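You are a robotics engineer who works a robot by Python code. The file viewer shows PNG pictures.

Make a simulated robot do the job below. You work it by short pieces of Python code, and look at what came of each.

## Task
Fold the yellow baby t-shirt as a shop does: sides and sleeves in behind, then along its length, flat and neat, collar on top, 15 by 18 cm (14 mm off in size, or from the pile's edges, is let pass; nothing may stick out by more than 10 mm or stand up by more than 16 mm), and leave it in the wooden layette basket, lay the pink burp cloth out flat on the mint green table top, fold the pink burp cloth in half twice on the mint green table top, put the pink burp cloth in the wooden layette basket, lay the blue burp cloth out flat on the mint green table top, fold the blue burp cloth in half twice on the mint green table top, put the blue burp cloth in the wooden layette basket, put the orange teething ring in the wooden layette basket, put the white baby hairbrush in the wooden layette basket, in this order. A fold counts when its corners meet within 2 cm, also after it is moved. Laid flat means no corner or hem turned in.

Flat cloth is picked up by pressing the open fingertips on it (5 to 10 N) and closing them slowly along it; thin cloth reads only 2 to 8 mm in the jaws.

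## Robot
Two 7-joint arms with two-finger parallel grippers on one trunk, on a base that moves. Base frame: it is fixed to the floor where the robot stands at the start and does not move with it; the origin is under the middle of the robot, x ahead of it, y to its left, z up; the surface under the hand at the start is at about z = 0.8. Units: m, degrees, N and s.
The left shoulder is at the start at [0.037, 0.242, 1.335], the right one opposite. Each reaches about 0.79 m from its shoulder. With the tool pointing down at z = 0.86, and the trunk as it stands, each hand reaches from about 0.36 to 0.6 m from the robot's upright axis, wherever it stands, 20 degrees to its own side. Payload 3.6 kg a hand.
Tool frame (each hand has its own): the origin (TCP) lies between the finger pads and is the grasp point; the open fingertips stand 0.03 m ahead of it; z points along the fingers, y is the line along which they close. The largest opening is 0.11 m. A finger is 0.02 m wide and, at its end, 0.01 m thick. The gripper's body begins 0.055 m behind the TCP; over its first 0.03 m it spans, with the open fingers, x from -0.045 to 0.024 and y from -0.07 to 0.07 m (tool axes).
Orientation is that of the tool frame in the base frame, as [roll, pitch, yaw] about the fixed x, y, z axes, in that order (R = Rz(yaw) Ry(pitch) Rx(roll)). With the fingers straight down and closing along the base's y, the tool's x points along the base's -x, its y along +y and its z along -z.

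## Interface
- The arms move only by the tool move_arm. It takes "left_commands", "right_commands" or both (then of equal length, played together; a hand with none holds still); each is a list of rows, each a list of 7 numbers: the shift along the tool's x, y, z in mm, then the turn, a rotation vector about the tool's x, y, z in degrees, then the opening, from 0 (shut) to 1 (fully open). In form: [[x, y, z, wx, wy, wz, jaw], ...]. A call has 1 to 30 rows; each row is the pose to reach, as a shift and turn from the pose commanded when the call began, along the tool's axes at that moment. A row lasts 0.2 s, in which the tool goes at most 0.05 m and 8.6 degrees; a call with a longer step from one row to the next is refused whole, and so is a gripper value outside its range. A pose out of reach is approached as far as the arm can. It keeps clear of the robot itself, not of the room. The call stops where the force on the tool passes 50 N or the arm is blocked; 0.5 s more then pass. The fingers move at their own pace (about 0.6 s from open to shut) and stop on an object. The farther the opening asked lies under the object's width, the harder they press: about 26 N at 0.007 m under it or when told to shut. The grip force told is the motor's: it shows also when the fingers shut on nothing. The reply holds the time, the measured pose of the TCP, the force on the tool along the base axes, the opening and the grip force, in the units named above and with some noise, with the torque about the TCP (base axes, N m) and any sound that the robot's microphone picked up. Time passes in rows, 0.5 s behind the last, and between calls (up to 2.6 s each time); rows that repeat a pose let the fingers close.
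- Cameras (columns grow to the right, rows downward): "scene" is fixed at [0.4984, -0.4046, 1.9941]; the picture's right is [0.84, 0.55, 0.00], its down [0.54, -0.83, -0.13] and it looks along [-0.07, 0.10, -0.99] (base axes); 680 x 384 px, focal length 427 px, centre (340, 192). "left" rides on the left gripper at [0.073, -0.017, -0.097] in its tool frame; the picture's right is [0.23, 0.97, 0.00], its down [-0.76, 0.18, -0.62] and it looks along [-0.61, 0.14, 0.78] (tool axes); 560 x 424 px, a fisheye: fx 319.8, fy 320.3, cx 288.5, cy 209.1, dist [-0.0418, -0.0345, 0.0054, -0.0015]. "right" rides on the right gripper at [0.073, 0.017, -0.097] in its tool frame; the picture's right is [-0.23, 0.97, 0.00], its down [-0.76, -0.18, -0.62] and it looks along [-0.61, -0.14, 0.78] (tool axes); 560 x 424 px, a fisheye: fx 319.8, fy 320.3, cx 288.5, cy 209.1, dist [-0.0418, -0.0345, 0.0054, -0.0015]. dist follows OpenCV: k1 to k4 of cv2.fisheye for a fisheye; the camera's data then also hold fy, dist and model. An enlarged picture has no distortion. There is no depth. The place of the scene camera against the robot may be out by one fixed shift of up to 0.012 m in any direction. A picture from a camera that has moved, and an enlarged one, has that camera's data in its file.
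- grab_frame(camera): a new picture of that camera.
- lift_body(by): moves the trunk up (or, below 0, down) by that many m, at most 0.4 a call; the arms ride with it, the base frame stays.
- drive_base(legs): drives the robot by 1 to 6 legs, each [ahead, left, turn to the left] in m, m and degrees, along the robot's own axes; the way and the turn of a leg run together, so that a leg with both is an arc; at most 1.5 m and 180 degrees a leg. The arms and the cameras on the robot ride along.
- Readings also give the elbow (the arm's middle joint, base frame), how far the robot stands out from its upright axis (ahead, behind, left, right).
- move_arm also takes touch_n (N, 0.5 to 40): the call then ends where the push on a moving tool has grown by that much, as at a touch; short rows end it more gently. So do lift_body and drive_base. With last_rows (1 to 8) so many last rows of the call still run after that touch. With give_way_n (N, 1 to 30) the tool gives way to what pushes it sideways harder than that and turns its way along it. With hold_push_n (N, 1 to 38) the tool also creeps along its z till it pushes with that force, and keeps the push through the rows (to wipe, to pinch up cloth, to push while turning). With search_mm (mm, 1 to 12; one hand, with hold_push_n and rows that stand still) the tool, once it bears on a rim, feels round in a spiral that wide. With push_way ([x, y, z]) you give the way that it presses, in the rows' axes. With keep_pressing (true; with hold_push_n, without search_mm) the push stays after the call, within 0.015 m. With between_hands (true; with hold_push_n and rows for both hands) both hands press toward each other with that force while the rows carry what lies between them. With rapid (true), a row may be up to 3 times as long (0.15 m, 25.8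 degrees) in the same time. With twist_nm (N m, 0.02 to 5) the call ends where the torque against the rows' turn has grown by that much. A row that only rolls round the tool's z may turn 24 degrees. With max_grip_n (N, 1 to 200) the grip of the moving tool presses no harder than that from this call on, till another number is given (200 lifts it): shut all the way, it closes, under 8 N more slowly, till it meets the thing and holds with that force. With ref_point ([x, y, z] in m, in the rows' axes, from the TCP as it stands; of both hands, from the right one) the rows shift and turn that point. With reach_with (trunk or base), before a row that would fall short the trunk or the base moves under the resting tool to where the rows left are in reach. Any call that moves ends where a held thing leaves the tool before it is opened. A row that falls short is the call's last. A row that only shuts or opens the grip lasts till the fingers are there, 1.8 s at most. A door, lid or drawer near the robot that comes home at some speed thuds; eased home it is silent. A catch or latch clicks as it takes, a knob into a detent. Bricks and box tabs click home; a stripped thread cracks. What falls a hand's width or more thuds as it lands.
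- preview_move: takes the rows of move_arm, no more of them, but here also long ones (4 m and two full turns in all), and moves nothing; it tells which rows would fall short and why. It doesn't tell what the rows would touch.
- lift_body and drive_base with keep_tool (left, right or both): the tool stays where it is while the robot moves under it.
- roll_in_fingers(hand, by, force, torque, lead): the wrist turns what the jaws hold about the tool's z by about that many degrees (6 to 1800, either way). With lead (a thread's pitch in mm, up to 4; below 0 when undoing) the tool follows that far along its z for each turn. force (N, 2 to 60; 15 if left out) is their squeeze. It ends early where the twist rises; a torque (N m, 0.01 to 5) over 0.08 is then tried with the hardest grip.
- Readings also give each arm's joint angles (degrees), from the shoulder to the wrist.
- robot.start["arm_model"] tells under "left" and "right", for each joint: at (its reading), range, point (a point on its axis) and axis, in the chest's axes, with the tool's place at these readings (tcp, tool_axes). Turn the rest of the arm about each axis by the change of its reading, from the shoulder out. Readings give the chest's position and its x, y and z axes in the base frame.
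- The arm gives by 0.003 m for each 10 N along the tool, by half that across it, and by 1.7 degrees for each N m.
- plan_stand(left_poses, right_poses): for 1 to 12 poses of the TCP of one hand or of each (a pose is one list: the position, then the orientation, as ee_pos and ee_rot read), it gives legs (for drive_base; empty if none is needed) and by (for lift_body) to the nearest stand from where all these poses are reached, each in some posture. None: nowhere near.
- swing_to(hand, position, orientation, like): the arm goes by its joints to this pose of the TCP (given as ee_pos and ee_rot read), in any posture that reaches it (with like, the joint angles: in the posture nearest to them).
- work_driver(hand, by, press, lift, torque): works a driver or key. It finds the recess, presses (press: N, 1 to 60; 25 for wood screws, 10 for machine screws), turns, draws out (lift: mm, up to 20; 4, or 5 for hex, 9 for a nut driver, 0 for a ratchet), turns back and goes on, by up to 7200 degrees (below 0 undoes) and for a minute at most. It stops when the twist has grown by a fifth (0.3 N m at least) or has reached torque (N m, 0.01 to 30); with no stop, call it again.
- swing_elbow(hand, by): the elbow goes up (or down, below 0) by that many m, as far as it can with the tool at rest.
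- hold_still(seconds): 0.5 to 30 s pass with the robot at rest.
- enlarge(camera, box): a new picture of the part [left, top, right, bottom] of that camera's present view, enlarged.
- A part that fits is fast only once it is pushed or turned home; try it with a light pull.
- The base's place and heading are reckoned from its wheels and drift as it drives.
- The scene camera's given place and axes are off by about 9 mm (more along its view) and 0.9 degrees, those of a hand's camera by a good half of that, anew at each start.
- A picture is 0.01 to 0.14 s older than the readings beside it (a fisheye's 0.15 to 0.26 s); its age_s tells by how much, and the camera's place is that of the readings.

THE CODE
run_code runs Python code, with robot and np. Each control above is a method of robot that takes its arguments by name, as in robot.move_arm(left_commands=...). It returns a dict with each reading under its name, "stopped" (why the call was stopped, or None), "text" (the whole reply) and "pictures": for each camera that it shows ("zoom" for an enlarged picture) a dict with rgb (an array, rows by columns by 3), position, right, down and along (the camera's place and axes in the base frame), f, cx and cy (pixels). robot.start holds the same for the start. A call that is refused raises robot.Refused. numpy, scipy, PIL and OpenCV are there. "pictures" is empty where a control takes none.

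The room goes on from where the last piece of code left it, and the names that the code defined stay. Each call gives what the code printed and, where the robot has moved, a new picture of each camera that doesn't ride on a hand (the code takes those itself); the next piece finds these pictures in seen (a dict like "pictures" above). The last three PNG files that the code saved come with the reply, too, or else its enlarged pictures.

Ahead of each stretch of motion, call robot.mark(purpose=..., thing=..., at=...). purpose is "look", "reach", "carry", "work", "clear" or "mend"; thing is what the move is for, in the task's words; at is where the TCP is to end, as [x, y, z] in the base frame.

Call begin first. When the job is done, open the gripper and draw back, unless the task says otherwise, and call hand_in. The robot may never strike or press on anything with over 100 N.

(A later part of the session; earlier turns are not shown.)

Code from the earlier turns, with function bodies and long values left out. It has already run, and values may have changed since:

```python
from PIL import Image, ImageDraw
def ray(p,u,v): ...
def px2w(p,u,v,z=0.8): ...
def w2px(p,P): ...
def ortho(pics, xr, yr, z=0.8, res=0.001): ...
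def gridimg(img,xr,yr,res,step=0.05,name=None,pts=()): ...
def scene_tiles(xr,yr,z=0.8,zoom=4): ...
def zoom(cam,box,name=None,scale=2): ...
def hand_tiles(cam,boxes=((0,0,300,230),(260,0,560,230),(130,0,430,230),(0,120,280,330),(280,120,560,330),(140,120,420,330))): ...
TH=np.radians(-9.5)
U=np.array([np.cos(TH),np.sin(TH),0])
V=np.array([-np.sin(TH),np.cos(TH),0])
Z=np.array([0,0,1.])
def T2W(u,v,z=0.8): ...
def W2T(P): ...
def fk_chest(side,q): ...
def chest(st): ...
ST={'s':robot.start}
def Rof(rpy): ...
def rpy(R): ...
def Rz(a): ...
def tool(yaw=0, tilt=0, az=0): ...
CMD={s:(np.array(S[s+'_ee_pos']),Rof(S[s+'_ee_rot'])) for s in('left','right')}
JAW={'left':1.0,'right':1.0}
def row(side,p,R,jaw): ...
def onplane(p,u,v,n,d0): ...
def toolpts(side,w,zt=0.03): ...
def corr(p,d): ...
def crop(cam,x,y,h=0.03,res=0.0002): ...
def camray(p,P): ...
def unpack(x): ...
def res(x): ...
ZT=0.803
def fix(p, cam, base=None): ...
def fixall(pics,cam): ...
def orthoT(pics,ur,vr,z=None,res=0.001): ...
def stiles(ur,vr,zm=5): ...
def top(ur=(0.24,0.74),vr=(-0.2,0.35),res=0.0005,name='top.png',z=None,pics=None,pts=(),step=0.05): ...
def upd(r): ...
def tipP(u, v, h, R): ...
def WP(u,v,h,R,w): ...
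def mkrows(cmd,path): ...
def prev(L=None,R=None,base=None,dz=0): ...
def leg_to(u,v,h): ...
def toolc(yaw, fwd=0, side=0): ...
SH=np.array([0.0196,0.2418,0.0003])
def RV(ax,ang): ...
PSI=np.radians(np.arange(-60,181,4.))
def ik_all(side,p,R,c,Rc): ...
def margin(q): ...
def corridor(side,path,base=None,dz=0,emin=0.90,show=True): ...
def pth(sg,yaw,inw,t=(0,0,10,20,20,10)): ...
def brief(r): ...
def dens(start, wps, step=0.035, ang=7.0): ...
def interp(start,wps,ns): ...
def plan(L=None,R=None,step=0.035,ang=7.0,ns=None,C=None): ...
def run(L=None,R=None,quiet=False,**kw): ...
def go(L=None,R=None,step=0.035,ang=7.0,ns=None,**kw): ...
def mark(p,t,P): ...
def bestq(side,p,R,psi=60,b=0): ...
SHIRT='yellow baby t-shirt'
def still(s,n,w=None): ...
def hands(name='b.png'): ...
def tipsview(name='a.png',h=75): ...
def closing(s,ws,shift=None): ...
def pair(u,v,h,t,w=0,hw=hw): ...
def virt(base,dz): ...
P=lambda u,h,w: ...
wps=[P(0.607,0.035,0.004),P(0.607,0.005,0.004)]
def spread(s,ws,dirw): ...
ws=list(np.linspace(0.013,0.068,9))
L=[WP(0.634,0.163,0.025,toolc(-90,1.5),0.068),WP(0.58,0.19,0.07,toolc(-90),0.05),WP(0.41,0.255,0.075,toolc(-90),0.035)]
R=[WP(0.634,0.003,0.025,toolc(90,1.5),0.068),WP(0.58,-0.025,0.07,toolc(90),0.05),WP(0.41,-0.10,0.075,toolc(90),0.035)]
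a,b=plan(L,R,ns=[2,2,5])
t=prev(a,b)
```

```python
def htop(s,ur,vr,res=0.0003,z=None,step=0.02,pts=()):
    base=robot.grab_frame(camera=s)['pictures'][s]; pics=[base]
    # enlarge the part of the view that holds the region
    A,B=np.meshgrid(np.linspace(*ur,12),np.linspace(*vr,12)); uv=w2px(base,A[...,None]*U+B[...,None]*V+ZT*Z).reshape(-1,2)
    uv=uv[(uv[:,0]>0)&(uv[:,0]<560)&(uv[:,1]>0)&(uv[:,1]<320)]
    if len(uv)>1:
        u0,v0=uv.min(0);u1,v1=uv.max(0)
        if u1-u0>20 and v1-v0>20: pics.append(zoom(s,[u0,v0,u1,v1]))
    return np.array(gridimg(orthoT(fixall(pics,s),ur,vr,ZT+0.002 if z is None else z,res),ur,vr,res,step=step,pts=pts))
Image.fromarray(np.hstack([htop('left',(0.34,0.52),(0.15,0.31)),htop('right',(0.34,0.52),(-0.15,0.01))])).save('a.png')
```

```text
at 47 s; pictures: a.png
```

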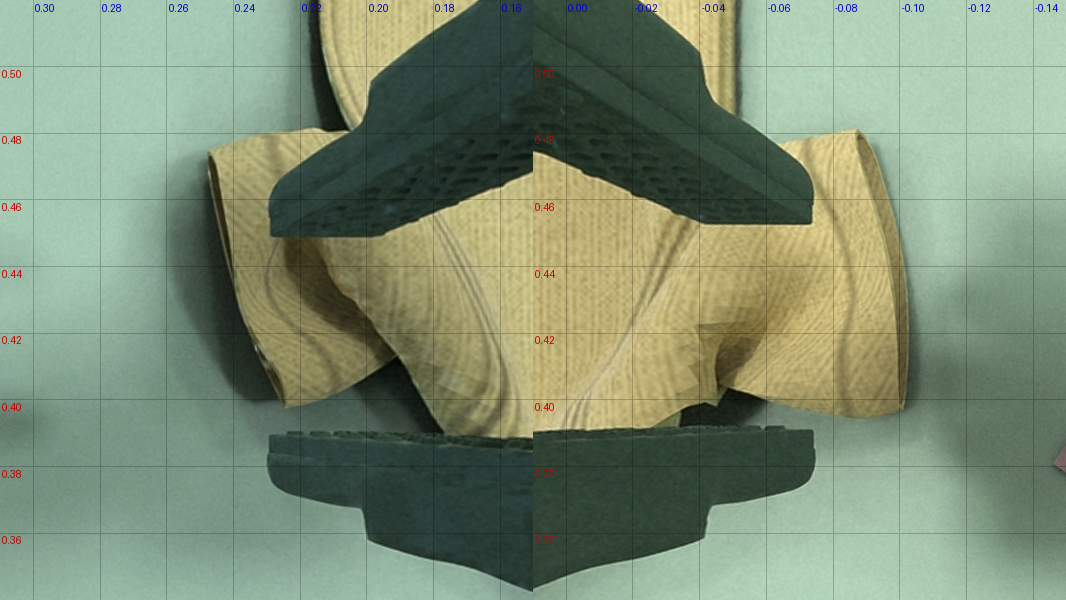

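```python
L=[WP(0.409,0.232,0.035,toolc(-90),0.004),WP(0.409,0.223,0.005,toolc(-90),0.004)]
R=[WP(0.408,-0.093,0.035,toolc(90),0.004),WP(0.408,-0.091,0.005,toolc(90),0.004)]
a,b=plan(L,R,ns=[3,3]); mark('mend',SHIRT,a[-1][0]); r=run(a,b,quiet=True)
r=run(still('left',6),still('right',6),hold_push_n=3.5)
def tip(s): p,R=CMD[s]; return W2T(p+R[:,2]*0.03)-[0,0,ZT]
hl,hr=tip('left')[2],tip('right')[2]
L=[WP(0.421,0.290,hl,toolc(-125),0.004)]; R=[WP(0.421,-0.122,hr,toolc(110),0.004)]
a,b=plan(L,R,ns=[9]); mark('mend',SHIRT,a[-1][0]); r=run(a,b,hold_push_n=3.5)
hands(); top(res=0.0006);
```

```text
t 50.8 stopped: None
 left: tip uvh [ 0.4082  0.2228 -0.0019] F [0.1, 0.0, 0.5] w 0.004 g 0.1 q [  67   40  -85  116   95 -105   19] elbow [0.31 0.49 1.05]
 right: tip uvh [ 0.4069 -0.091  -0.0007] F [-0.1, 0.2, 0.7] w 0.0042 g 0.1 q [  66   43  -83  117   95 -105   16] elbow [ 0.3  -0.36  1.05]
 base [0.014 0.077] -0.3 chest z 1.1863
  ["left joints allow a turn about the tool's z of: [190.0, -150.0]", "right joints allow a turn about the tool's z of: [150.0, -190.0]"]
t 53.0 stopped: None
 left: tip uvh [ 0.4204  0.2902 -0.0031] F [-0.3, -1.7, 3.4] w 0.004 g 0.3 q [  65   50  -81  116   95 -100  -29] elbow [0.28 0.54 1.06]
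 right: tip uvh [ 0.4201 -0.1219 -0.0019] F [-0.1, 1.2, 3.4] w 0.0042 g 0.0 q [  65   48  -81  115   95 -103  -11] elbow [ 0.28 -0.38  1.06]
 base [0.014 0.077] -0.3 chest z 1.1863
  ["left joints allow a turn about the tool's z of: [140.0, -200.0]", "right joints allow a turn about the tool's z of: [180.0, -160.0]"]
at 53 s; pictures: scene, b.png, top.png
```

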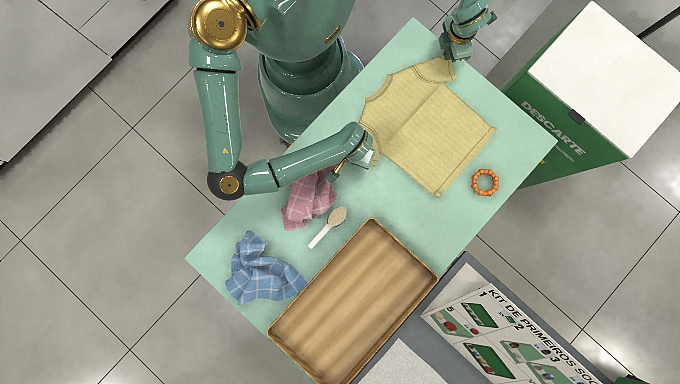

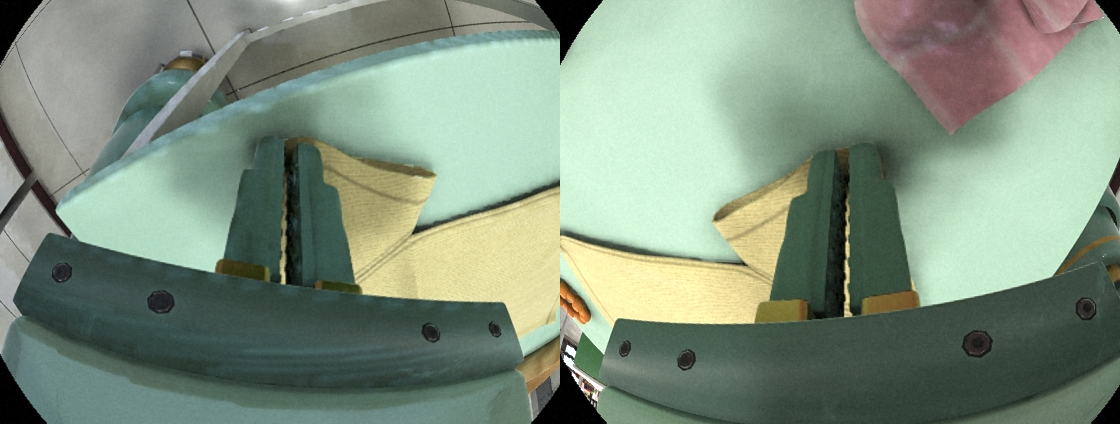

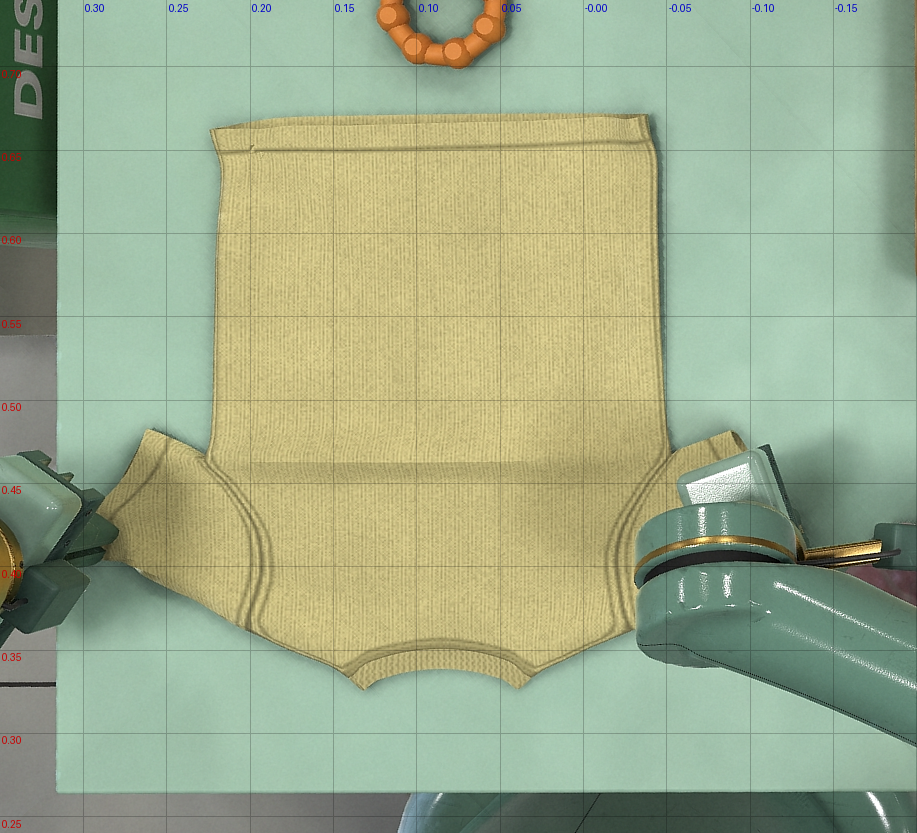

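```python
TB={'left':-0.0048,'right':-0.0035}
def segd(p1,q1,p2,q2):
    t=np.linspace(0,1,7)[:,None]; A=p1+(q1-p1)*t; d=q2-p2; s=np.clip(((A-p2)@d)/(d@d+1e-12),0,1)
    return np.linalg.norm(A-(p2+s[:,None]*d),axis=1).min()
def caps(side,p,R,E,c,Rc):
    Sh=Rc@(SH*[1,1 if side=='left' else -1,1])+c; W=p-0.19*R[:,2]; cam=p+R@np.array([0.073,0,-0.1])
    return [(Sh,E,0.055),(E,W,0.047),(W,W,0.062),(W,p-0.08*R[:,2],0.045),(p+R@[-0.01,0.045,-0.08],p+R@[-0.01,-0.045,-0.08],0.04),(cam,cam,0.025),(p-0.05*R[:,2],p+0.02*R[:,2],0.02)]
def evalpath(PL,PR,base,dz,psi=76):
    _,c,Rc=virt(base,dz); m=99; cl=9; q4=200; i=np.argmin(abs(np.degrees(PSI)-psi)); cb=9
    n=len(PL or PR)
    for k in range(n):
        C={}
        for s,Pt in(('left',PL),('right',PR)):
            if not Pt: continue
            r=ik_all(s,Pt[k][0],Pt[k][1],c,Rc)
            if r is None: return -99,0,0,0
            q,E=r; m=min(m,margin(q[0,i-3:i+5]).max()); q4=min(q4,q[0,i,3]); C[s]=caps(s,Pt[k][0],Pt[k][1],E[i],c,Rc)
            for a in C[s][2:]: cb=min(cb,segd(a[0],a[1],c-0.3*Rc[:,2],c)-a[2]-0.15)
        if len(C)==2: cl=min(cl,min(segd(a[0],a[1],b[0],b[1])-a[2]-b[2] for a in C['left'] for b in C['right']))
    return round(m),round(cl,3),round(q4),round(cb,3)
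vc=0.087
def foldpts(sg,u,w,yaw,fw):
    vf=vc+sg*0.077
    return [WP(u,vf+sg*w*np.cos(t),w*np.sin(t),toolc(yaw,fw),0) for t in np.radians([0,90,180])]
out=[]
for h in(15,25,35,45):
  for bu in(0.03,0.06):
    for bv in(-0.12,-0.05,0.02,0.09):
      for fw in(0,15):
        PL=foldpts(1,0.42,0.125,0,0)+foldpts(-1,0.42,0.125,0,0); PR=foldpts(1,0.658,0.045,0,fw)+foldpts(-1,0.658,0.045,0,fw)
        e=evalpath(PL,PR,(bu,bv,h),0)
        if e[0]>5: out.append((h,bu,bv,fw,e))
for o in out: print(o)
```

```text
at 53 s; pictures: none, as the robot has not moved
```

```python
out=[]
for h in(10,20,30,45):
  for bu in(0.03,0.07):
    for bv in(-0.12,-0.04,0.04,0.12):
      for fw in(0,25):
       for dz in(0,-0.08):
        PL=foldpts(1,0.42,0.125,0,0)+foldpts(-1,0.42,0.125,0,0); PR=foldpts(1,0.658,0.045,0,fw)+foldpts(-1,0.658,0.045,0,fw)
        eL=evalpath(PL,None,(bu,bv,h),dz); eR=evalpath(None,PR,(bu,bv,h),dz)
        if eL[0]>-50 and eR[0]>-50: out.append((h,bu,bv,fw,dz,eL,eR,evalpath(PL,PR,(bu,bv,h),dz)[1]))
for o in out: print(o)
```

```text
(10, 0.03, 0.04, 25, 0, (-7, 9, 52, np.float64(0.105)), (0, 9, 18, np.float64(0.284)), np.float64(-0.029))
(10, 0.03, 0.04, 25, -0.08, (-5, 9, 65, np.float64(0.075)), (14, 9, 52, np.float64(0.253)), np.float64(-0.01))
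(10, 0.03, 0.12, 0, -0.08, (-31, 9, 21, np.float64(0.073)), (20, 9, 39, np.float64(0.321)), np.float64(-0.022))
(10, 0.03, 0.12, 25, -0.08, (-31, 9, 21, np.float64(0.073)), (31, 9, 74, np.float64(0.252)), np.float64(-0.029))
(10, 0.07, -0.04, 25, -0.08, (11, 9, 94, np.float64(0.035)), (-7, 9, 24, np.float64(0.213)), np.float64(0.011))
(10, 0.07, 0.04, 0, -0.08, (-4, 9, 74, np.float64(0.036)), (2, 9, 20, np.float64(0.283)), np.float64(0.013))
(10, 0.07, 0.04, 25, 0, (-4, 9, 64, np.float64(0.066)), (11, 9, 46, np.float64(0.245)), np.float64(-0.013))
(10, 0.07, 0.04, 25, -0.08, (-4, 9, 74, np.float64(0.036)), (17, 9, 65, np.float64(0.213)), np.float64(0.005))
(10, 0.07, 0.12, 0, -0.08, (-24, 9, 43, np.float64(0.034)), (27, 9, 58, np.float64(0.282)), np.float64(-0.019))
(10, 0.07, 0.12, 25, -0.08, (-24, 9, 43, np.float64(0.034)), (30, 9, 85, np.float64(0.212)), np.float64(-0.014))
(20, 0.03, -0.04, 25, -0.08, (-2, 9, 74, np.float64(0.075)), (13, 9, 43, np.float64(0.255)), np.float64(0.011))
(20, 0.03, 0.04, 0, -0.08, (-20, 9, 49, np.float64(0.08)), (23, 9, 38, np.float64(0.326)), np.float64(0.003))
(20, 0.03, 0.04, 25, 0, (-24, 9, 29, np.float64(0.108)), (26, 9, 54, np.float64(0.287)), np.float64(-0.017))
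(20, 0.03, 0.04, 25, -0.08, (-20, 9, 49, np.float64(0.08)), (33, 9, 71, np.float64(0.258)), np.float64(-0.001))
(20, 0.07, -0.04, 25, 0, (1, 9, 74, np.float64(0.067)), (8, 9, 32, np.float64(0.246)), np.float64(0.011))
(20, 0.07, -0.04, 25, -0.08, (0, 9, 84, np.float64(0.036)), (17, 9, 57, np.float64(0.215)), np.float64(0.025))
(20, 0.07, 0.04, 0, 0, (-16, 9, 50, np.float64(0.069)), (19, 9, 33, np.float64(0.313)), np.float64(0.025))
(20, 0.07, 0.04, 0, -0.08, (-16, 9, 62, np.float64(0.042)), (29, 9, 57, np.float64(0.287)), np.float64(0.001))
(20, 0.07, 0.04, 25, 0, (-16, 9, 50, np.float64(0.069)), (29, 9, 66, np.float64(0.247)), np.float64(-0.002))
(20, 0.07, 0.04, 25, -0.08, (-16, 9, 62, np.float64(0.042)), (25, 9, 81, np.float64(0.218)), np.float64(0.013))
(30, 0.03, -0.12, 25, -0.08, (1, 9, 78, np.float64(0.096)), (9, 9, 24, np.float64(0.269)), np.float64(0.02))
(30, 0.03, -0.04, 0, -0.08, (-15, 9, 60, np.float64(0.08)), (24, 9, 31, np.float64(0.328)), np.float64(0.025))
(30, 0.03, -0.04, 25, 0, (-16, 9, 47, np.float64(0.109)), (26, 9, 46, np.float64(0.289)), np.float64(0.005))
(30, 0.03, -0.04, 25, -0.08, (-15, 9, 60, np.float64(0.08)), (32, 9, 66, np.float64(0.26)), np.float64(0.018))
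(30, 0.03, 0.04, 0, -0.08, (-39, 9, 22, np.float64(0.089)), (45, 9, 63, np.float64(0.332)), np.float64(-0.011))
(30, 0.03, 0.04, 25, -0.08, (-39, 9, 22, np.float64(0.089)), (25, 9, 87, np.float64(0.265)), np.float64(0.002))
(30, 0.07, -0.12, 25, -0.08, (4, 9, 89, np.float64(0.059)), (16, 9, 44, np.float64(0.23)), np.float64(0.033))
(30, 0.07, -0.04, 0, 0, (-10, 9, 63, np.float64(0.07)), (14, 9, 16, np.float64(0.315)), np.float64(0.051))
(30, 0.07, -0.04, 0, -0.08, (-11, 9, 73, np.float64(0.041)), (31, 9, 51, np.float64(0.289)), np.float64(0.022))
(30, 0.07, -0.04, 25, 0, (-10, 9, 63, np.float64(0.07)), (29, 9, 59, np.float64(0.249)), np.float64(0.019))
(30, 0.07, -0.04, 25, -0.08, (-11, 9, 73, np.float64(0.041)), (23, 9, 75, np.float64(0.22)), np.float64(0.027))
(30, 0.07, 0.04, 0, 0, (-31, 9, 31, np.float64(0.073)), (42, 9, 60, np.float64(0.316)), np.float64(0.019))
(30, 0.07, 0.04, 0, -0.08, (-29, 9, 48, np.float64(0.051)), (36, 9, 75, np.float64(0.293)), np.float64(-0.019))
(30, 0.07, 0.04, 25, 0, (-31, 9, 31, np.float64(0.073)), (27, 9, 81, np.float64(0.251)), np.float64(0.003))
(30, 0.07, 0.04, 25, -0.08, (-29, 9, 48, np.float64(0.051)), (17, 9, 95, np.float64(0.226)), np.float64(-0.009))
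(45, 0.03, -0.12, 0, -0.08, (-18, 9, 59, np.float64(0.102)), (37, 9, 39, np.float64(0.345)), np.float64(0.036))
(45, 0.03, -0.12, 25, 0, (-19, 9, 45, np.float64(0.128)), (36, 9, 48, np.float64(0.303)), np.float64(0.023))
(45, 0.03, -0.12, 25, -0.08, (-18, 9, 59, np.float64(0.102)), (27, 9, 67, np.float64(0.278)), np.float64(0.033))
(45, 0.03, -0.04, 0, -0.08, (-36, 9, 34, np.float64(0.092)), (39, 9, 68, np.float64(0.339)), np.float64(-0.006))
(45, 0.03, -0.04, 25, -0.08, (-36, 9, 34, np.float64(0.092)), (19, 9, 89, np.float64(0.272)), np.float64(0.002))
(45, 0.07, -0.12, 0, 0, (-11, 9, 63, np.float64(0.088)), (25, 9, 27, np.float64(0.329)), np.float64(0.07))
(45, 0.07, -0.12, 0, -0.08, (-12, 9, 73, np.float64(0.065)), (37, 9, 55, np.float64(0.306)), np.float64(0.031))
(45, 0.07, -0.12, 25, 0, (-11, 9, 63, np.float64(0.088)), (32, 9, 59, np.float64(0.264)), np.float64(0.033))
(45, 0.07, -0.12, 25, -0.08, (-12, 9, 73, np.float64(0.065)), (20, 9, 75, np.float64(0.239)), np.float64(0.031))
(45, 0.07, -0.04, 0, 0, (-26, 9, 44, np.float64(0.075)), (40, 9, 64, np.float64(0.32)), np.float64(0.033))
(45, 0.07, -0.04, 0, -0.08, (-27, 9, 56, np.float64(0.052)), (29, 9, 79, np.float64(0.299)), np.float64(-0.016))
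(45, 0.07, -0.04, 25, 0, (-26, 9, 44, np.float64(0.075)), (23, 9, 83, np.float64(0.256)), np.float64(0.023))
(45, 0.07, -0.04, 25, -0.08, (-27, 9, 56, np.float64(0.052)), (11, 9, 96, np.float64(0.232)), np.float64(-0.014))
at 53 s; pictures: none, as the robot has not moved
```

```python
def legclear(bu,bv,h):
    # distance from the base outline to the near table legs
    pts=np.array([(0.2,y) for y in np.linspace(-0.12,0.12,5)]+[(0.17,0.19),(0.17,-0.19),(0.12,0.235),(0.12,-0.235),(0,0.23),(0,-0.23),(-0.15,0.23),(-0.15,-0.23)])
    P=pts@Rz(h)[:2,:2].T+[bu,bv]
    return min(np.linalg.norm(P-np.array(l),axis=1).min() for l in((0.29,0.29),(0.285,-0.595)))-0.025
for sg in(1,-1):
    out=[]
    for far,hs in(('right',(15,25,35,45)),('left',(-15,-25,-35))):
      for h in hs:
        for bu in(0.03,0.06):
          for bv in np.arange(-0.3,0.36,0.05):
            if legclear(bu,bv,h)<0.03: continue
            for fw in(0,15):
              for dz in(0,-0.06):
                Ps=foldpts(sg,0.42,0.125,0,0); Pf=foldpts(sg,0.658,0.045,0,fw)
                e=evalpath(*((Ps,Pf) if far=='right' else (Pf,Ps)),(bu,bv,h),dz)
                if e[0]>8 and e[2]>30: out.append((float(e[1]),far,h,bu,round(float(bv),2),fw,dz,e[0],e[2],float(e[3])))
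    out.sort(reverse=True); print(sg)
    for o in out[:22]: print(o)
```

```text
1
(0.094, 'right', 35, 0.06, -0.05, 0, -0.06, 12, 51, 0.088)
(0.077, 'right', 25, 0.06, -0.0, 0, -0.06, 15, 46, 0.077)
(0.076, 'right', 35, 0.03, -0.05, 0, -0.06, 9, 37, 0.117)
(0.064, 'right', 45, 0.06, -0.15, 15, -0.06, 14, 51, 0.129)
(0.062, 'right', 35, 0.06, -0.05, 15, -0.06, 12, 68, 0.088)
(0.059, 'right', 35, 0.06, -0.1, 15, -0.06, 20, 49, 0.105)
(0.055, 'right', 45, 0.03, -0.15, 15, -0.06, 10, 41, 0.155)
(0.054, 'right', 15, 0.06, 0.05, 0, -0.06, 17, 37, 0.071)
(0.052, 'right', 35, 0.06, -0.05, 15, 0, 12, 54, 0.105)
(0.051, 'right', 35, 0.03, -0.05, 15, -0.06, 9, 60, 0.117)
(0.051, 'right', 25, 0.06, -0.0, 15, -0.06, 15, 65, 0.077)
(0.048, 'right', 25, 0.06, -0.05, 15, -0.06, 20, 46, 0.086)
(0.047, 'right', 35, 0.03, -0.1, 15, -0.06, 17, 37, 0.132)
(0.04, 'right', 25, 0.06, -0.0, 15, 0, 15, 51, 0.094)
(0.038, 'right', 25, 0.03, -0.0, 15, -0.06, 13, 56, 0.107)
(0.037, 'right', 15, 0.06, 0.1, 0, 0, 9, 39, 0.079)
(0.037, 'left', -25, 0.03, 0.35, 15, -0.06, 17, 46, 0.109)
(0.036, 'right', 15, 0.06, 0.05, 15, -0.06, 17, 61, 0.071)
(0.034, 'right', 25, 0.03, -0.05, 15, -0.06, 15, 31, 0.115)
(0.034, 'right', 15, 0.06, -0.0, 15, -0.06, 12, 42, 0.076)
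(0.025, 'right', 25, 0.03, -0.0, 15, 0, 13, 38, 0.124)
(0.022, 'right', 15, 0.06, 0.05, 15, 0, 18, 46, 0.092)
-1
(0.094, 'right', 35, 0.06, -0.2, 0, -0.06, 11, 53, 0.087)
(0.081, 'right', 35, 0.06, -0.2, 0, 0, 11, 33, 0.104)
(0.078, 'right', 25, 0.06, -0.15, 0, -0.06, 14, 47, 0.077)
(0.064, 'right', 45, 0.06, -0.3, 15, -0.06, 14, 53, 0.127)
(0.062, 'right', 35, 0.06, -0.2, 15, -0.06, 11, 69, 0.087)
(0.059, 'right', 35, 0.06, -0.25, 15, -0.06, 19, 51, 0.103)
(0.057, 'right', 45, 0.06, -0.3, 15, 0, 13, 33, 0.145)
(0.056, 'right', 45, 0.03, -0.3, 15, -0.06, 10, 43, 0.153)
(0.055, 'right', 15, 0.06, -0.1, 0, -0.06, 17, 39, 0.069)
(0.052, 'right', 35, 0.06, -0.2, 15, 0, 11, 56, 0.104)
(0.051, 'right', 25, 0.06, -0.15, 15, -0.06, 14, 66, 0.077)
(0.049, 'right', 25, 0.06, -0.2, 15, -0.06, 21, 48, 0.085)
(0.047, 'right', 35, 0.03, -0.25, 15, -0.06, 16, 40, 0.13)
(0.04, 'right', 25, 0.06, -0.15, 15, 0, 15, 52, 0.094)
(0.038, 'right', 25, 0.03, -0.15, 15, -0.06, 12, 57, 0.107)
(0.036, 'right', 15, 0.06, -0.1, 15, -0.06, 17, 62, 0.069)
(0.035, 'right', 25, 0.03, -0.2, 15, -0.06, 16, 34, 0.114)
(0.034, 'right', 15, 0.06, -0.15, 15, -0.06, 13, 44, 0.075)
(0.025, 'right', 25, 0.03, -0.15, 15, 0, 12, 40, 0.124)
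(0.022, 'right', 15, 0.06, -0.1, 15, 0, 17, 48, 0.092)
(0.021, 'right', 15, 0.03, -0.1, 15, -0.06, 16, 51, 0.097)
(0.02, 'left', -15, 0.03, 0.1, 15, -0.06, 12, 57, 0.091)
at 53 s; pictures: none, as the robot has not moved
```

```python
def pre(wp,base,dz):
    # the pose now that becomes wp after driving to base and moving the trunk by dz
    bx,by,bh=ST['s']['robot x, y, heading']; nb=T2W(base[0],base[1],0); Q=Rz(bh-(base[2]+np.degrees(TH)))
    return (Q@(wp[0]-nb)+np.array([bx,by,0])-dz*Z,Q@wp[1],wp[2])
B1=(0.055,0.01,25); dz=-0.06
gL=WP(0.420,0.287,0.05,toolc(0),0.024); gR=WP(0.655,0.207,0.05,toolc(0),0.024)
tl,tr=tip('left'),tip('right')
L=[WP(tl[0],tl[1],0.035,CMD['left'][1],0.004),pre(gL,B1,dz)]; R=[WP(tr[0],tr[1],0.035,CMD['right'][1],0.004),pre(gR,B1,dz)]
print(W2T(L[1][0]),W2T(R[1][0]))
a,b=plan(L,R,step=0.035,ang=8.2); t=prev(a,b); print(len(a),t)
corridor('left',[L[1]]); corridor('right',[R[1]])
```

```text
[0.462  0.1715 0.943 ] [ 0.6403 -0.0013  0.943 ]
19 every row is in reach
 b- psi   56.. 148 best   76 m 37 q=[  78   28  -75  107  118 -124   94] | b+ psi   84.. 148 best  124 m 23 q=[ 118   22 -124  107  -98   71 -148] |
 b- psi   -8.. 144 best   92 m 28 q=[  94    5  -91   45  120 -103   97] | b+ psi   -8.. 148 best  104 m 27 q=[  98    4 -103   45 -111   97 -145] |
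at 53 s; pictures: scene
```

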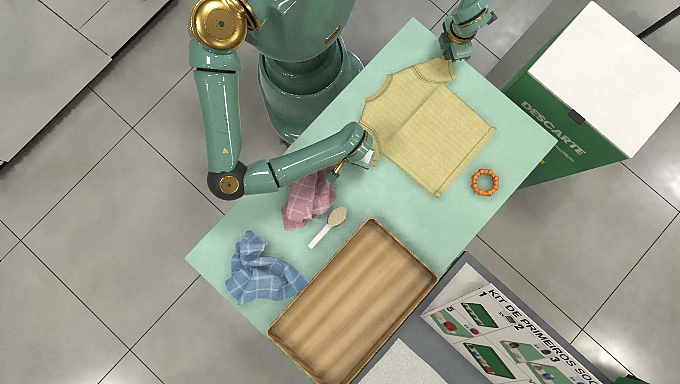

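```python
gR=WP(0.655,0.207,0.05,toolc(180),0.024)
R=[WP(tr[0],tr[1],0.035,CMD['right'][1],0.004),pre(gR,B1,dz)]
a,b=plan(L,R,ns=[2,13]); t=prev(a,b); print(len(a),t)
if t.startswith('every'):
    mark('reach',SHIRT,gL[0]); r=run(a,b,quiet=True)
    r=upd(robot.drive_base(legs=[leg_to(*B1)])); brief(r)
    if not r['stopped']:
        r=upd(robot.lift_body(by=dz)); brief(r)
    hands(); top(res=0.0006)
    Image.fromarray(np.hstack([htop('left',(0.34,0.52),(0.17,0.33)),htop('right',(0.54,0.72),(0.12,0.28))])).save('a.png')
```

```text
15 every row is in reach
t 58.9 stopped: None
 left: tip uvh [0.4356 0.2954 0.1075] F [0.3, 0.0, -0.2] w 0.024 g 0.1 q [  93   29  -92  107  116 -105   86] elbow [0.24 0.51 1.15]
 right: tip uvh [0.6704 0.2151 0.1075] F [0.0, 0.3, 0.0] w 0.0239 g 0.1 q [  86    4  -70   45  106 -115  -78] elbow [ 0.51 -0.03  1.12]
 base [0.074 0.022] 24.8 chest z 1.1859
t 60.2 stopped: None
 left: tip uvh [0.4352 0.2949 0.0485] F [0.3, 0.1, 0.1] w 0.024 g 0.0 q [ 107   29 -105  112  117  -92   85] elbow [0.26 0.51 1.14]
 right: tip uvh [0.6702 0.2148 0.0486] F [-0.6, -0.1, 0.0] w 0.0239 g 0.0 q [  82    6  -57   56  101 -128  -68] elbow [ 0.53 -0.04  1.03]
 base [0.074 0.022] 24.8 chest z 1.1255
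at 60 s; pictures: scene, b.png, top.png, a.png
```

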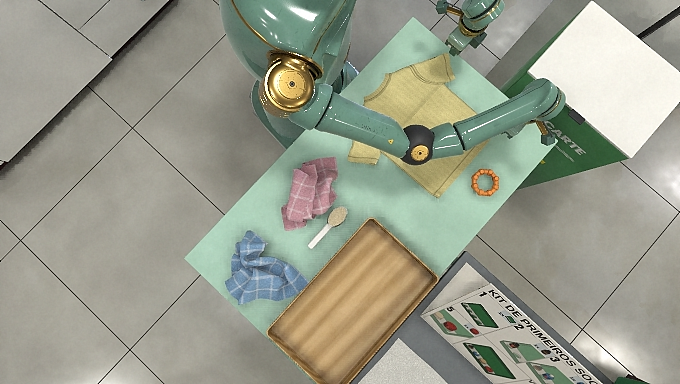

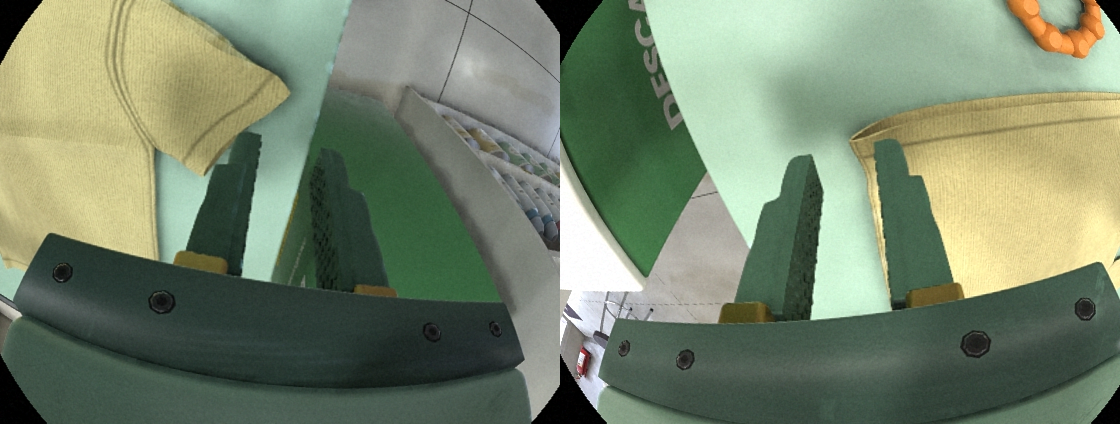

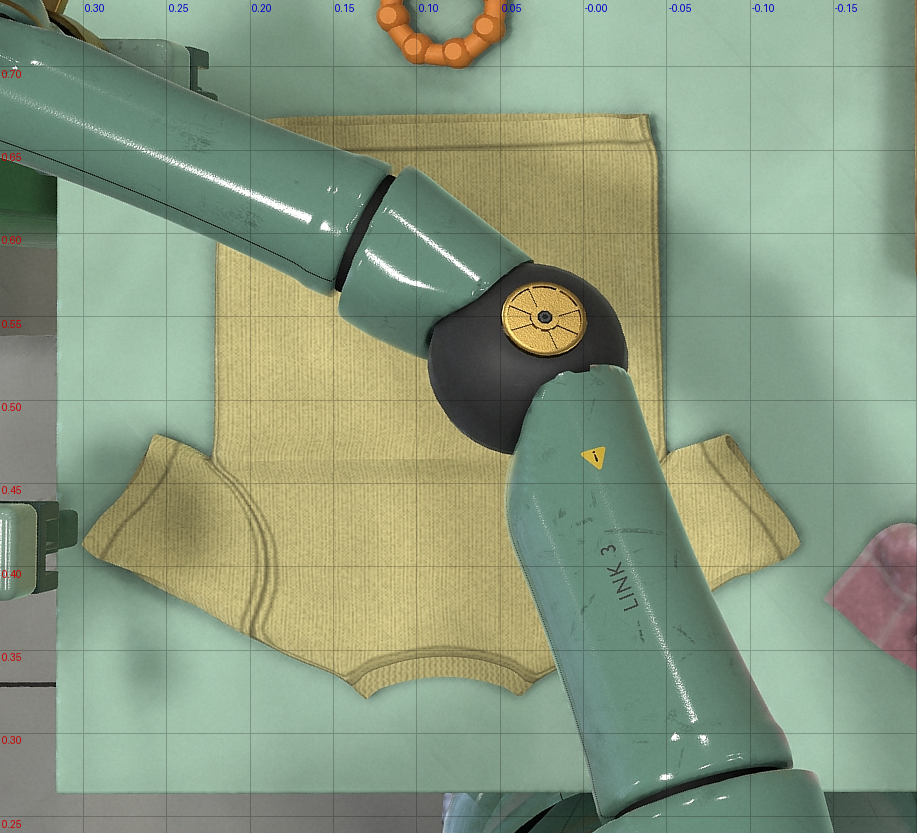

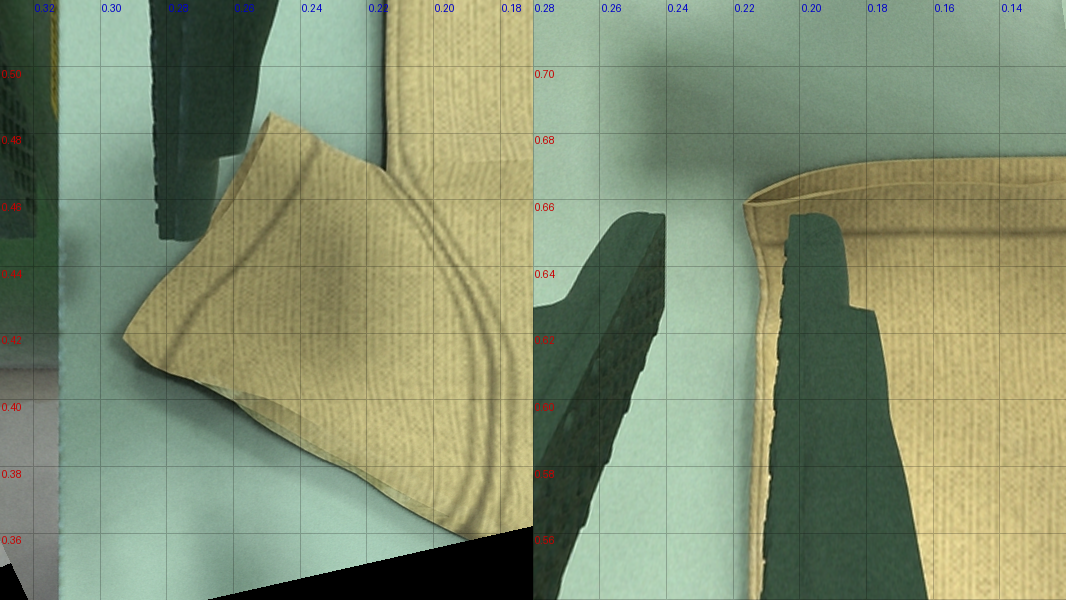

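```python
def leg_to(u,v,h):
    bx,by,bh=ST['s']['robot x, y, heading']; d=Rz(-bh)@(T2W(u,v,0)-np.array([bx,by,0])); t=h+np.degrees(TH)-bh
    x=np.radians(t/2); k=1 if abs(x)<1e-6 else x/np.sin(x); d=Rz(-t/2)@d*k
    return [float(d[0]),float(d[1]),float(t)]
def HP(s,u,v,h,R,w): return WP(u,v,h+TB[s],R,w)   # h above the true table top for that hand
def pinch(spec,F=7,nset=5):
    # spec: {side: (direction in which the hand shifts while closing, or None)}
    P={}
    n=max(int(np.ceil((JAW[s]*0.11-0.012)/0.0045)) for s in spec)
    for s,d in spec.items():
        p,R=CMD[s]; w0=JAW[s]*0.11; ws=[w0]*nset+list(np.linspace(w0,0.012,n+1)[1:])+[0.0]
        y=0 if d is None else R[:,1]*np.sign(R[:,1]@d)
        P[s]=[(p+y*(w0-max(w,0.003))/2,R,w/0.11) for w in ws]; P[s].append(P[s][-1])
    return run(P.get('left'),P.get('right'),hold_push_n=F)
L=[HP('left',0.421,0.272,0.025,toolc(0),0.024),HP('left',0.421,0.272,0.005,toolc(0),0.024)]
R=[HP('right',0.655,0.199,0.025,toolc(180),0.021),HP('right',0.655,0.199,0.005,toolc(180),0.021)]
a,b=plan(L,R,ns=[3,3]); t=prev(a,b); print(t)
mark('reach',SHIRT,a[-1][0]); r=run(a,b); tipsview(h=90); hands();
```

```text
every row is in reach
t 61.9 stopped: None
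 left: tip uvh [ 0.4209  0.2725 -0.0012] F [0.4, -0.1, 0.1] w 0.024 g 0.1 q [ 101   26 -108  113  108  -88   89] elbow [0.27 0.5  1.11]
 right: tip uvh [0.6544 0.1986 0.0004] F [-0.1, 0.2, 0.3] w 0.0209 g 0.0 q [  75    9  -58   64   97 -124  -68] elbow [ 0.53 -0.06  0.99]
 base [0.074 0.022] 24.8 chest z 1.1256
  ["left joints allow a turn about the tool's z of: [270.0, -90.0]", "right joints allow a turn about the tool's z of: [240.0, -100.0]"]
at 62 s; pictures: scene, a.png, b.png
```

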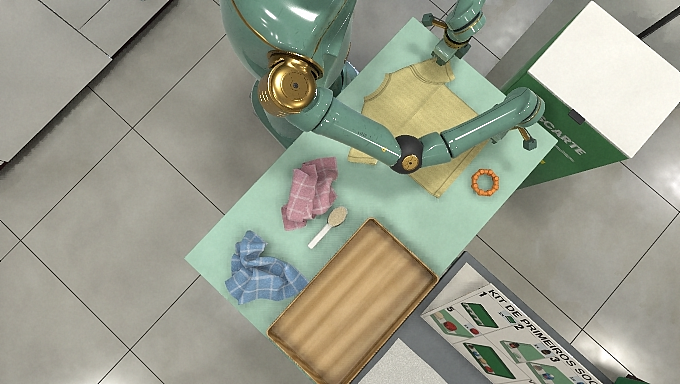

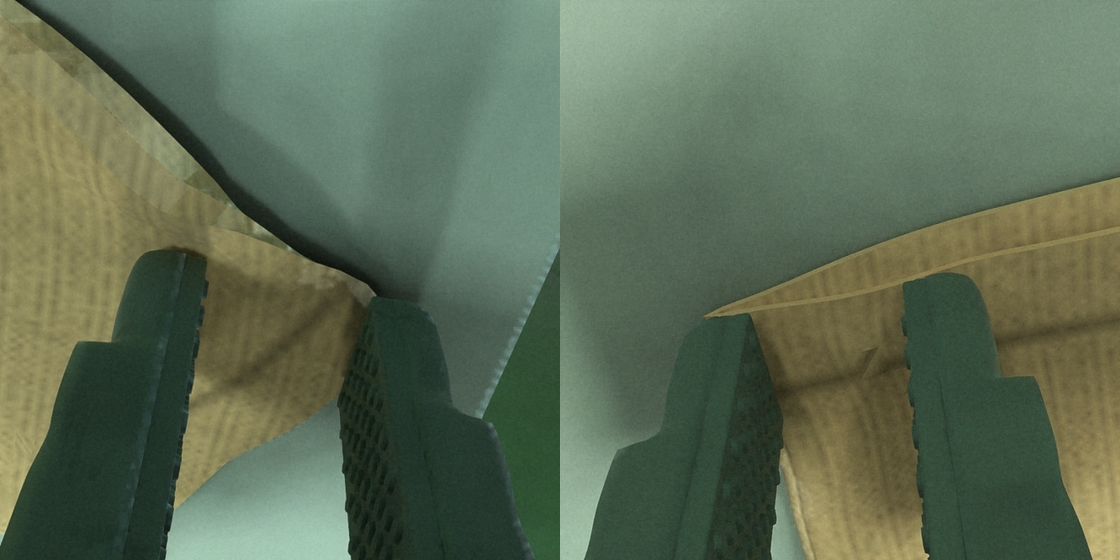

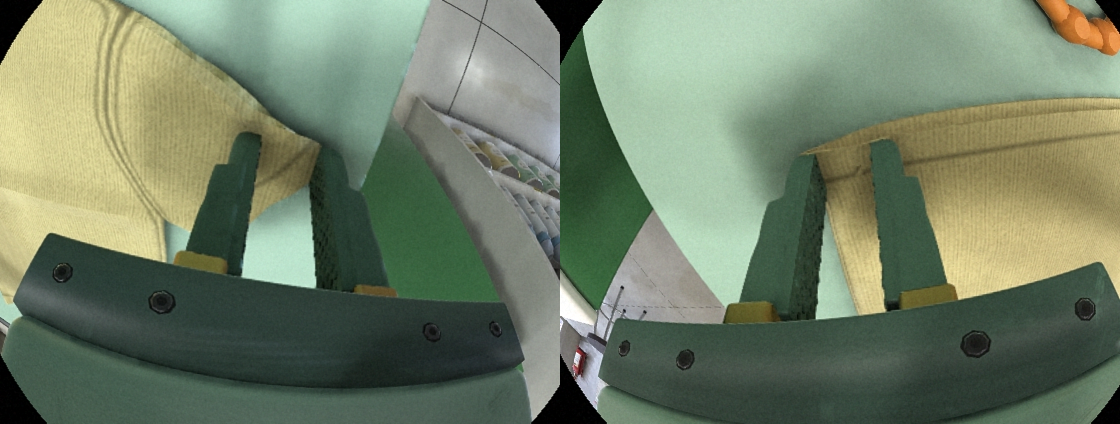

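```python
r=pinch({'left':-V,'right':-V}); tipsview(h=90); hands();
```

```text
t 64.1 stopped: None
 left: tip uvh [ 0.4214  0.2624 -0.0029] F [0.5, 1.1, 6.6] w 0.0023 g 5.6 q [ 100   24 -108  113  107  -88   91] elbow [0.28 0.5  1.1 ]
 right: tip uvh [ 0.6552  0.191  -0.002 ] F [-0.4, 1.4, 7.1] w 0.0013 g 2.0 q [  74   10  -58   65   97 -124  -68] elbow [ 0.53 -0.07  0.99]
 base [0.074 0.022] 24.8 chest z 1.1256
  ["left joints allow a turn about the tool's z of: [270.0, -100.0]", "right joints allow a turn about the tool's z of: [240.0, -100.0]"]
at 64 s; pictures: scene, a.png, b.png
```

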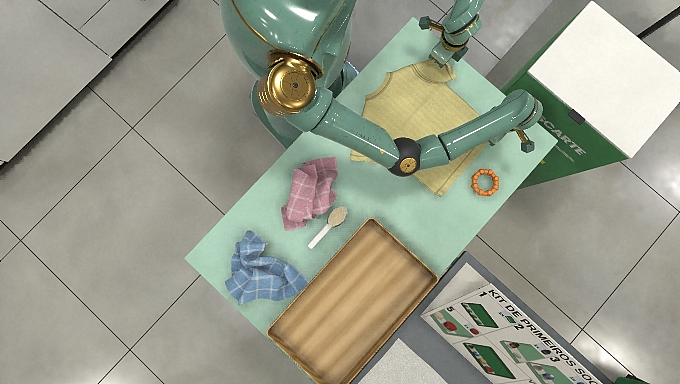

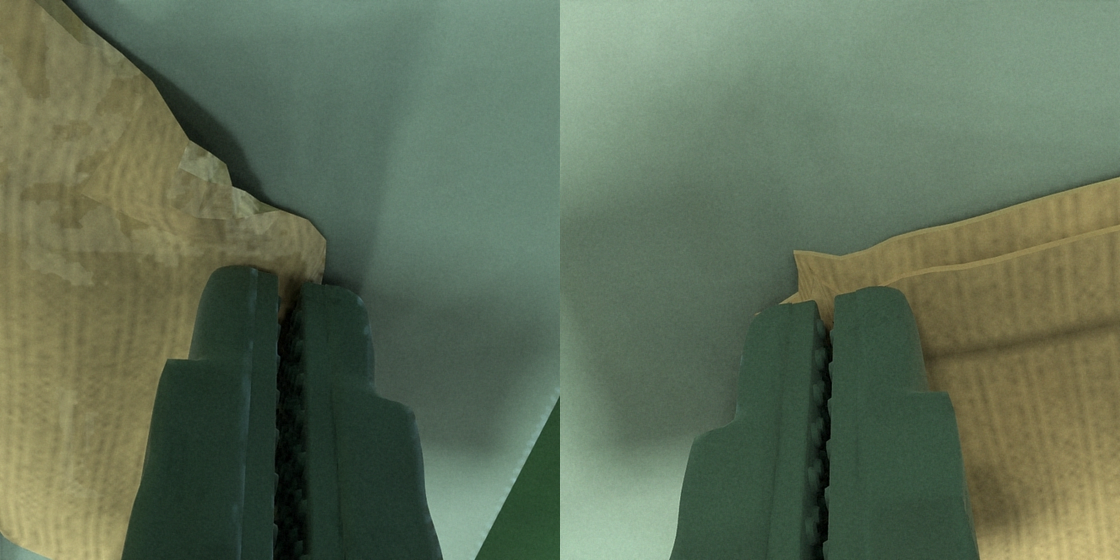

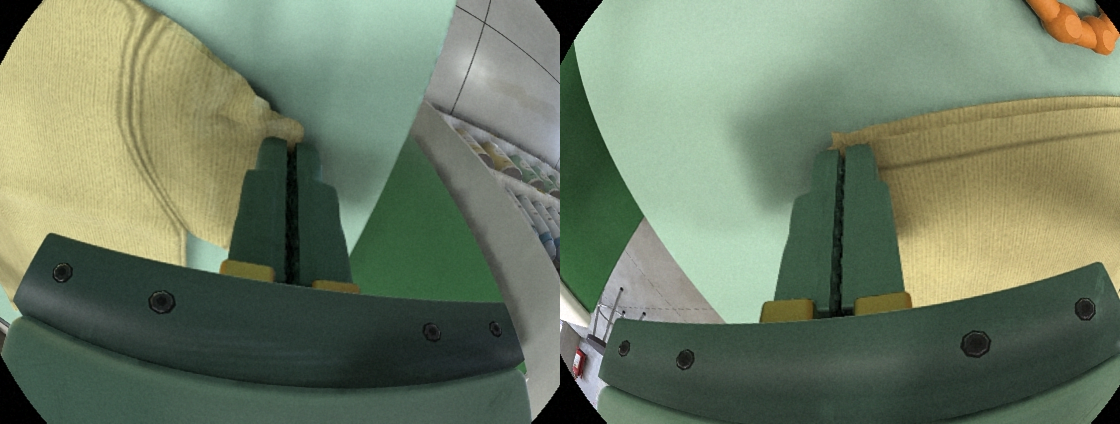

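```python
def arc(s,u,v0,v1,k,R,ts,h0=0.002,h1=0.008,u1=None):
    c=(v0+v1)/2; w=(v0-v1)/2; u1=u if u1 is None else u1
    return [HP(s,u+(u1-u)*t/180,c+w*np.cos(np.radians(t)),h0+(h1-h0)*t/180+k*abs(w)*np.sin(np.radians(t)),R(t) if callable(R) else R,0) for t in ts]
FL=lambda ts: arc('left',0.4214,0.2624,0.047,0.8,toolc(0),ts)
FR=lambda ts: arc('right',0.6552,0.191,0.126,0.8,toolc(180),ts)
ts=np.arange(7.5,181,7.5); print(prev(FL(ts),FR(ts)))
mark('work',SHIRT,FL([180])[0][0])
r=run(FL(ts[:8]),FR(ts[:8])); tipsview(h=90); hands();
```

```text
every row is in reach
t 66.3 stopped: None
 left: tip uvh [0.4221 0.2085 0.0709] F [0.4, 0.0, -0.3] w 0.0022 g 5.0 q [ 111   16 -104  114  120  -91   98] elbow [0.31 0.46 1.16]
 right: tip uvh [0.6561 0.1739 0.0194] F [0.2, 0.3, -0.1] w 0.0007 g 0.1 q [  76   14  -58   71  103 -128  -64] elbow [ 0.54 -0.09  1.  ]
 base [0.074 0.022] 24.8 chest z 1.1259
  ["left joints allow a turn about the tool's z of: [310.0, -130.0]", "right joints allow a turn about the tool's z of: [240.0, -110.0]"]
at 66 s; pictures: scene, a.png, b.png
```

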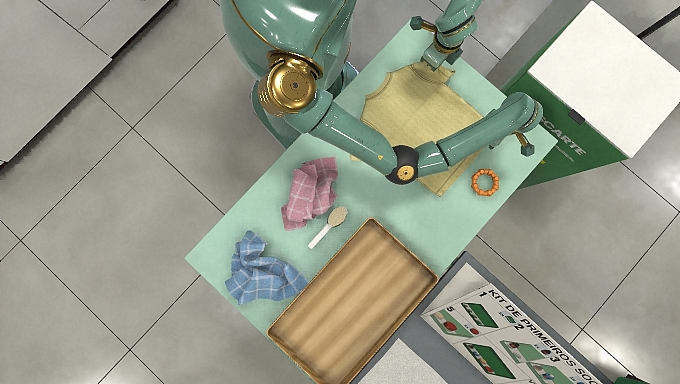

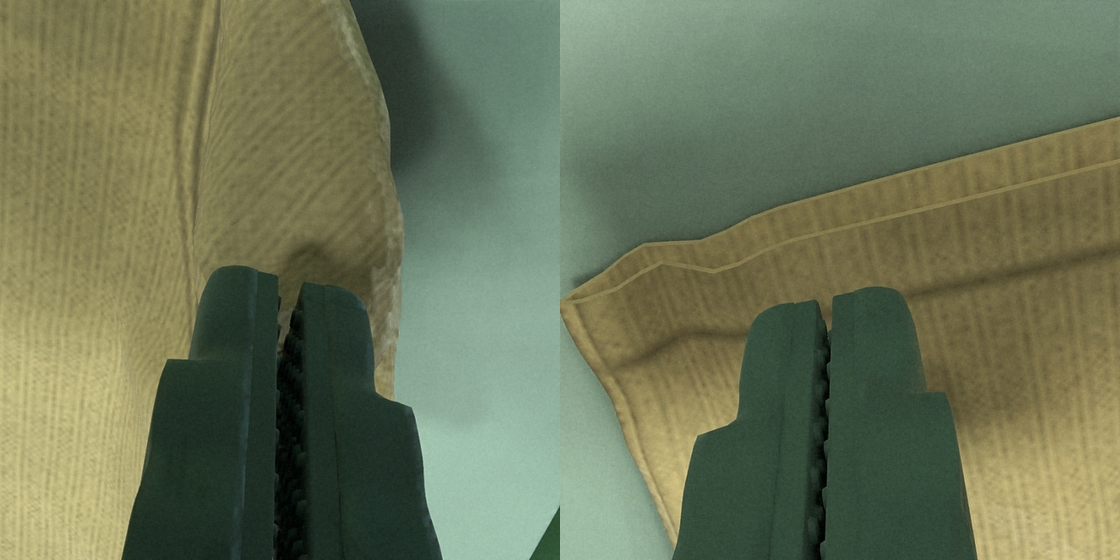

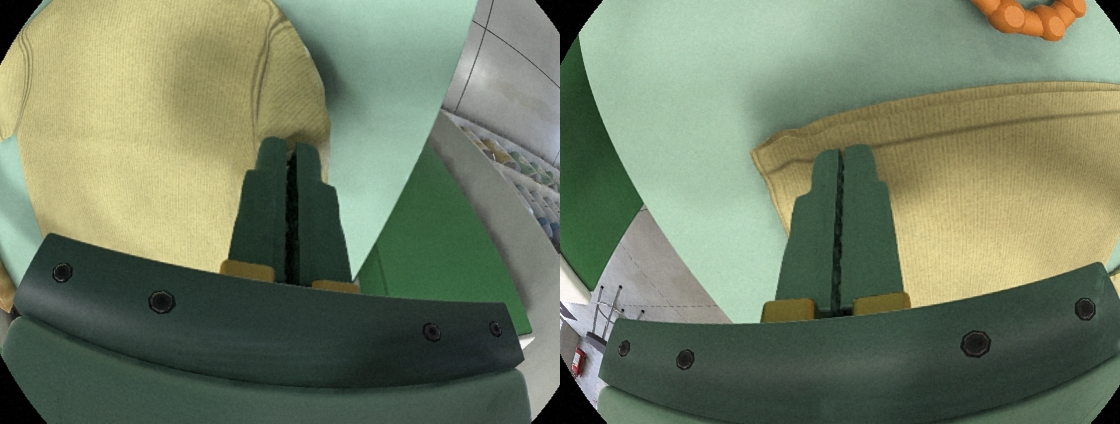

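```python
Image.fromarray(htop('right',(0.60,0.70),(0.13,0.25),res=0.00015,step=0.01,z=ZT+TB['right']+0.003)).save('a.png')
top(res=0.0006);
```

```text
at 66 s; pictures: a.png, top.png
```

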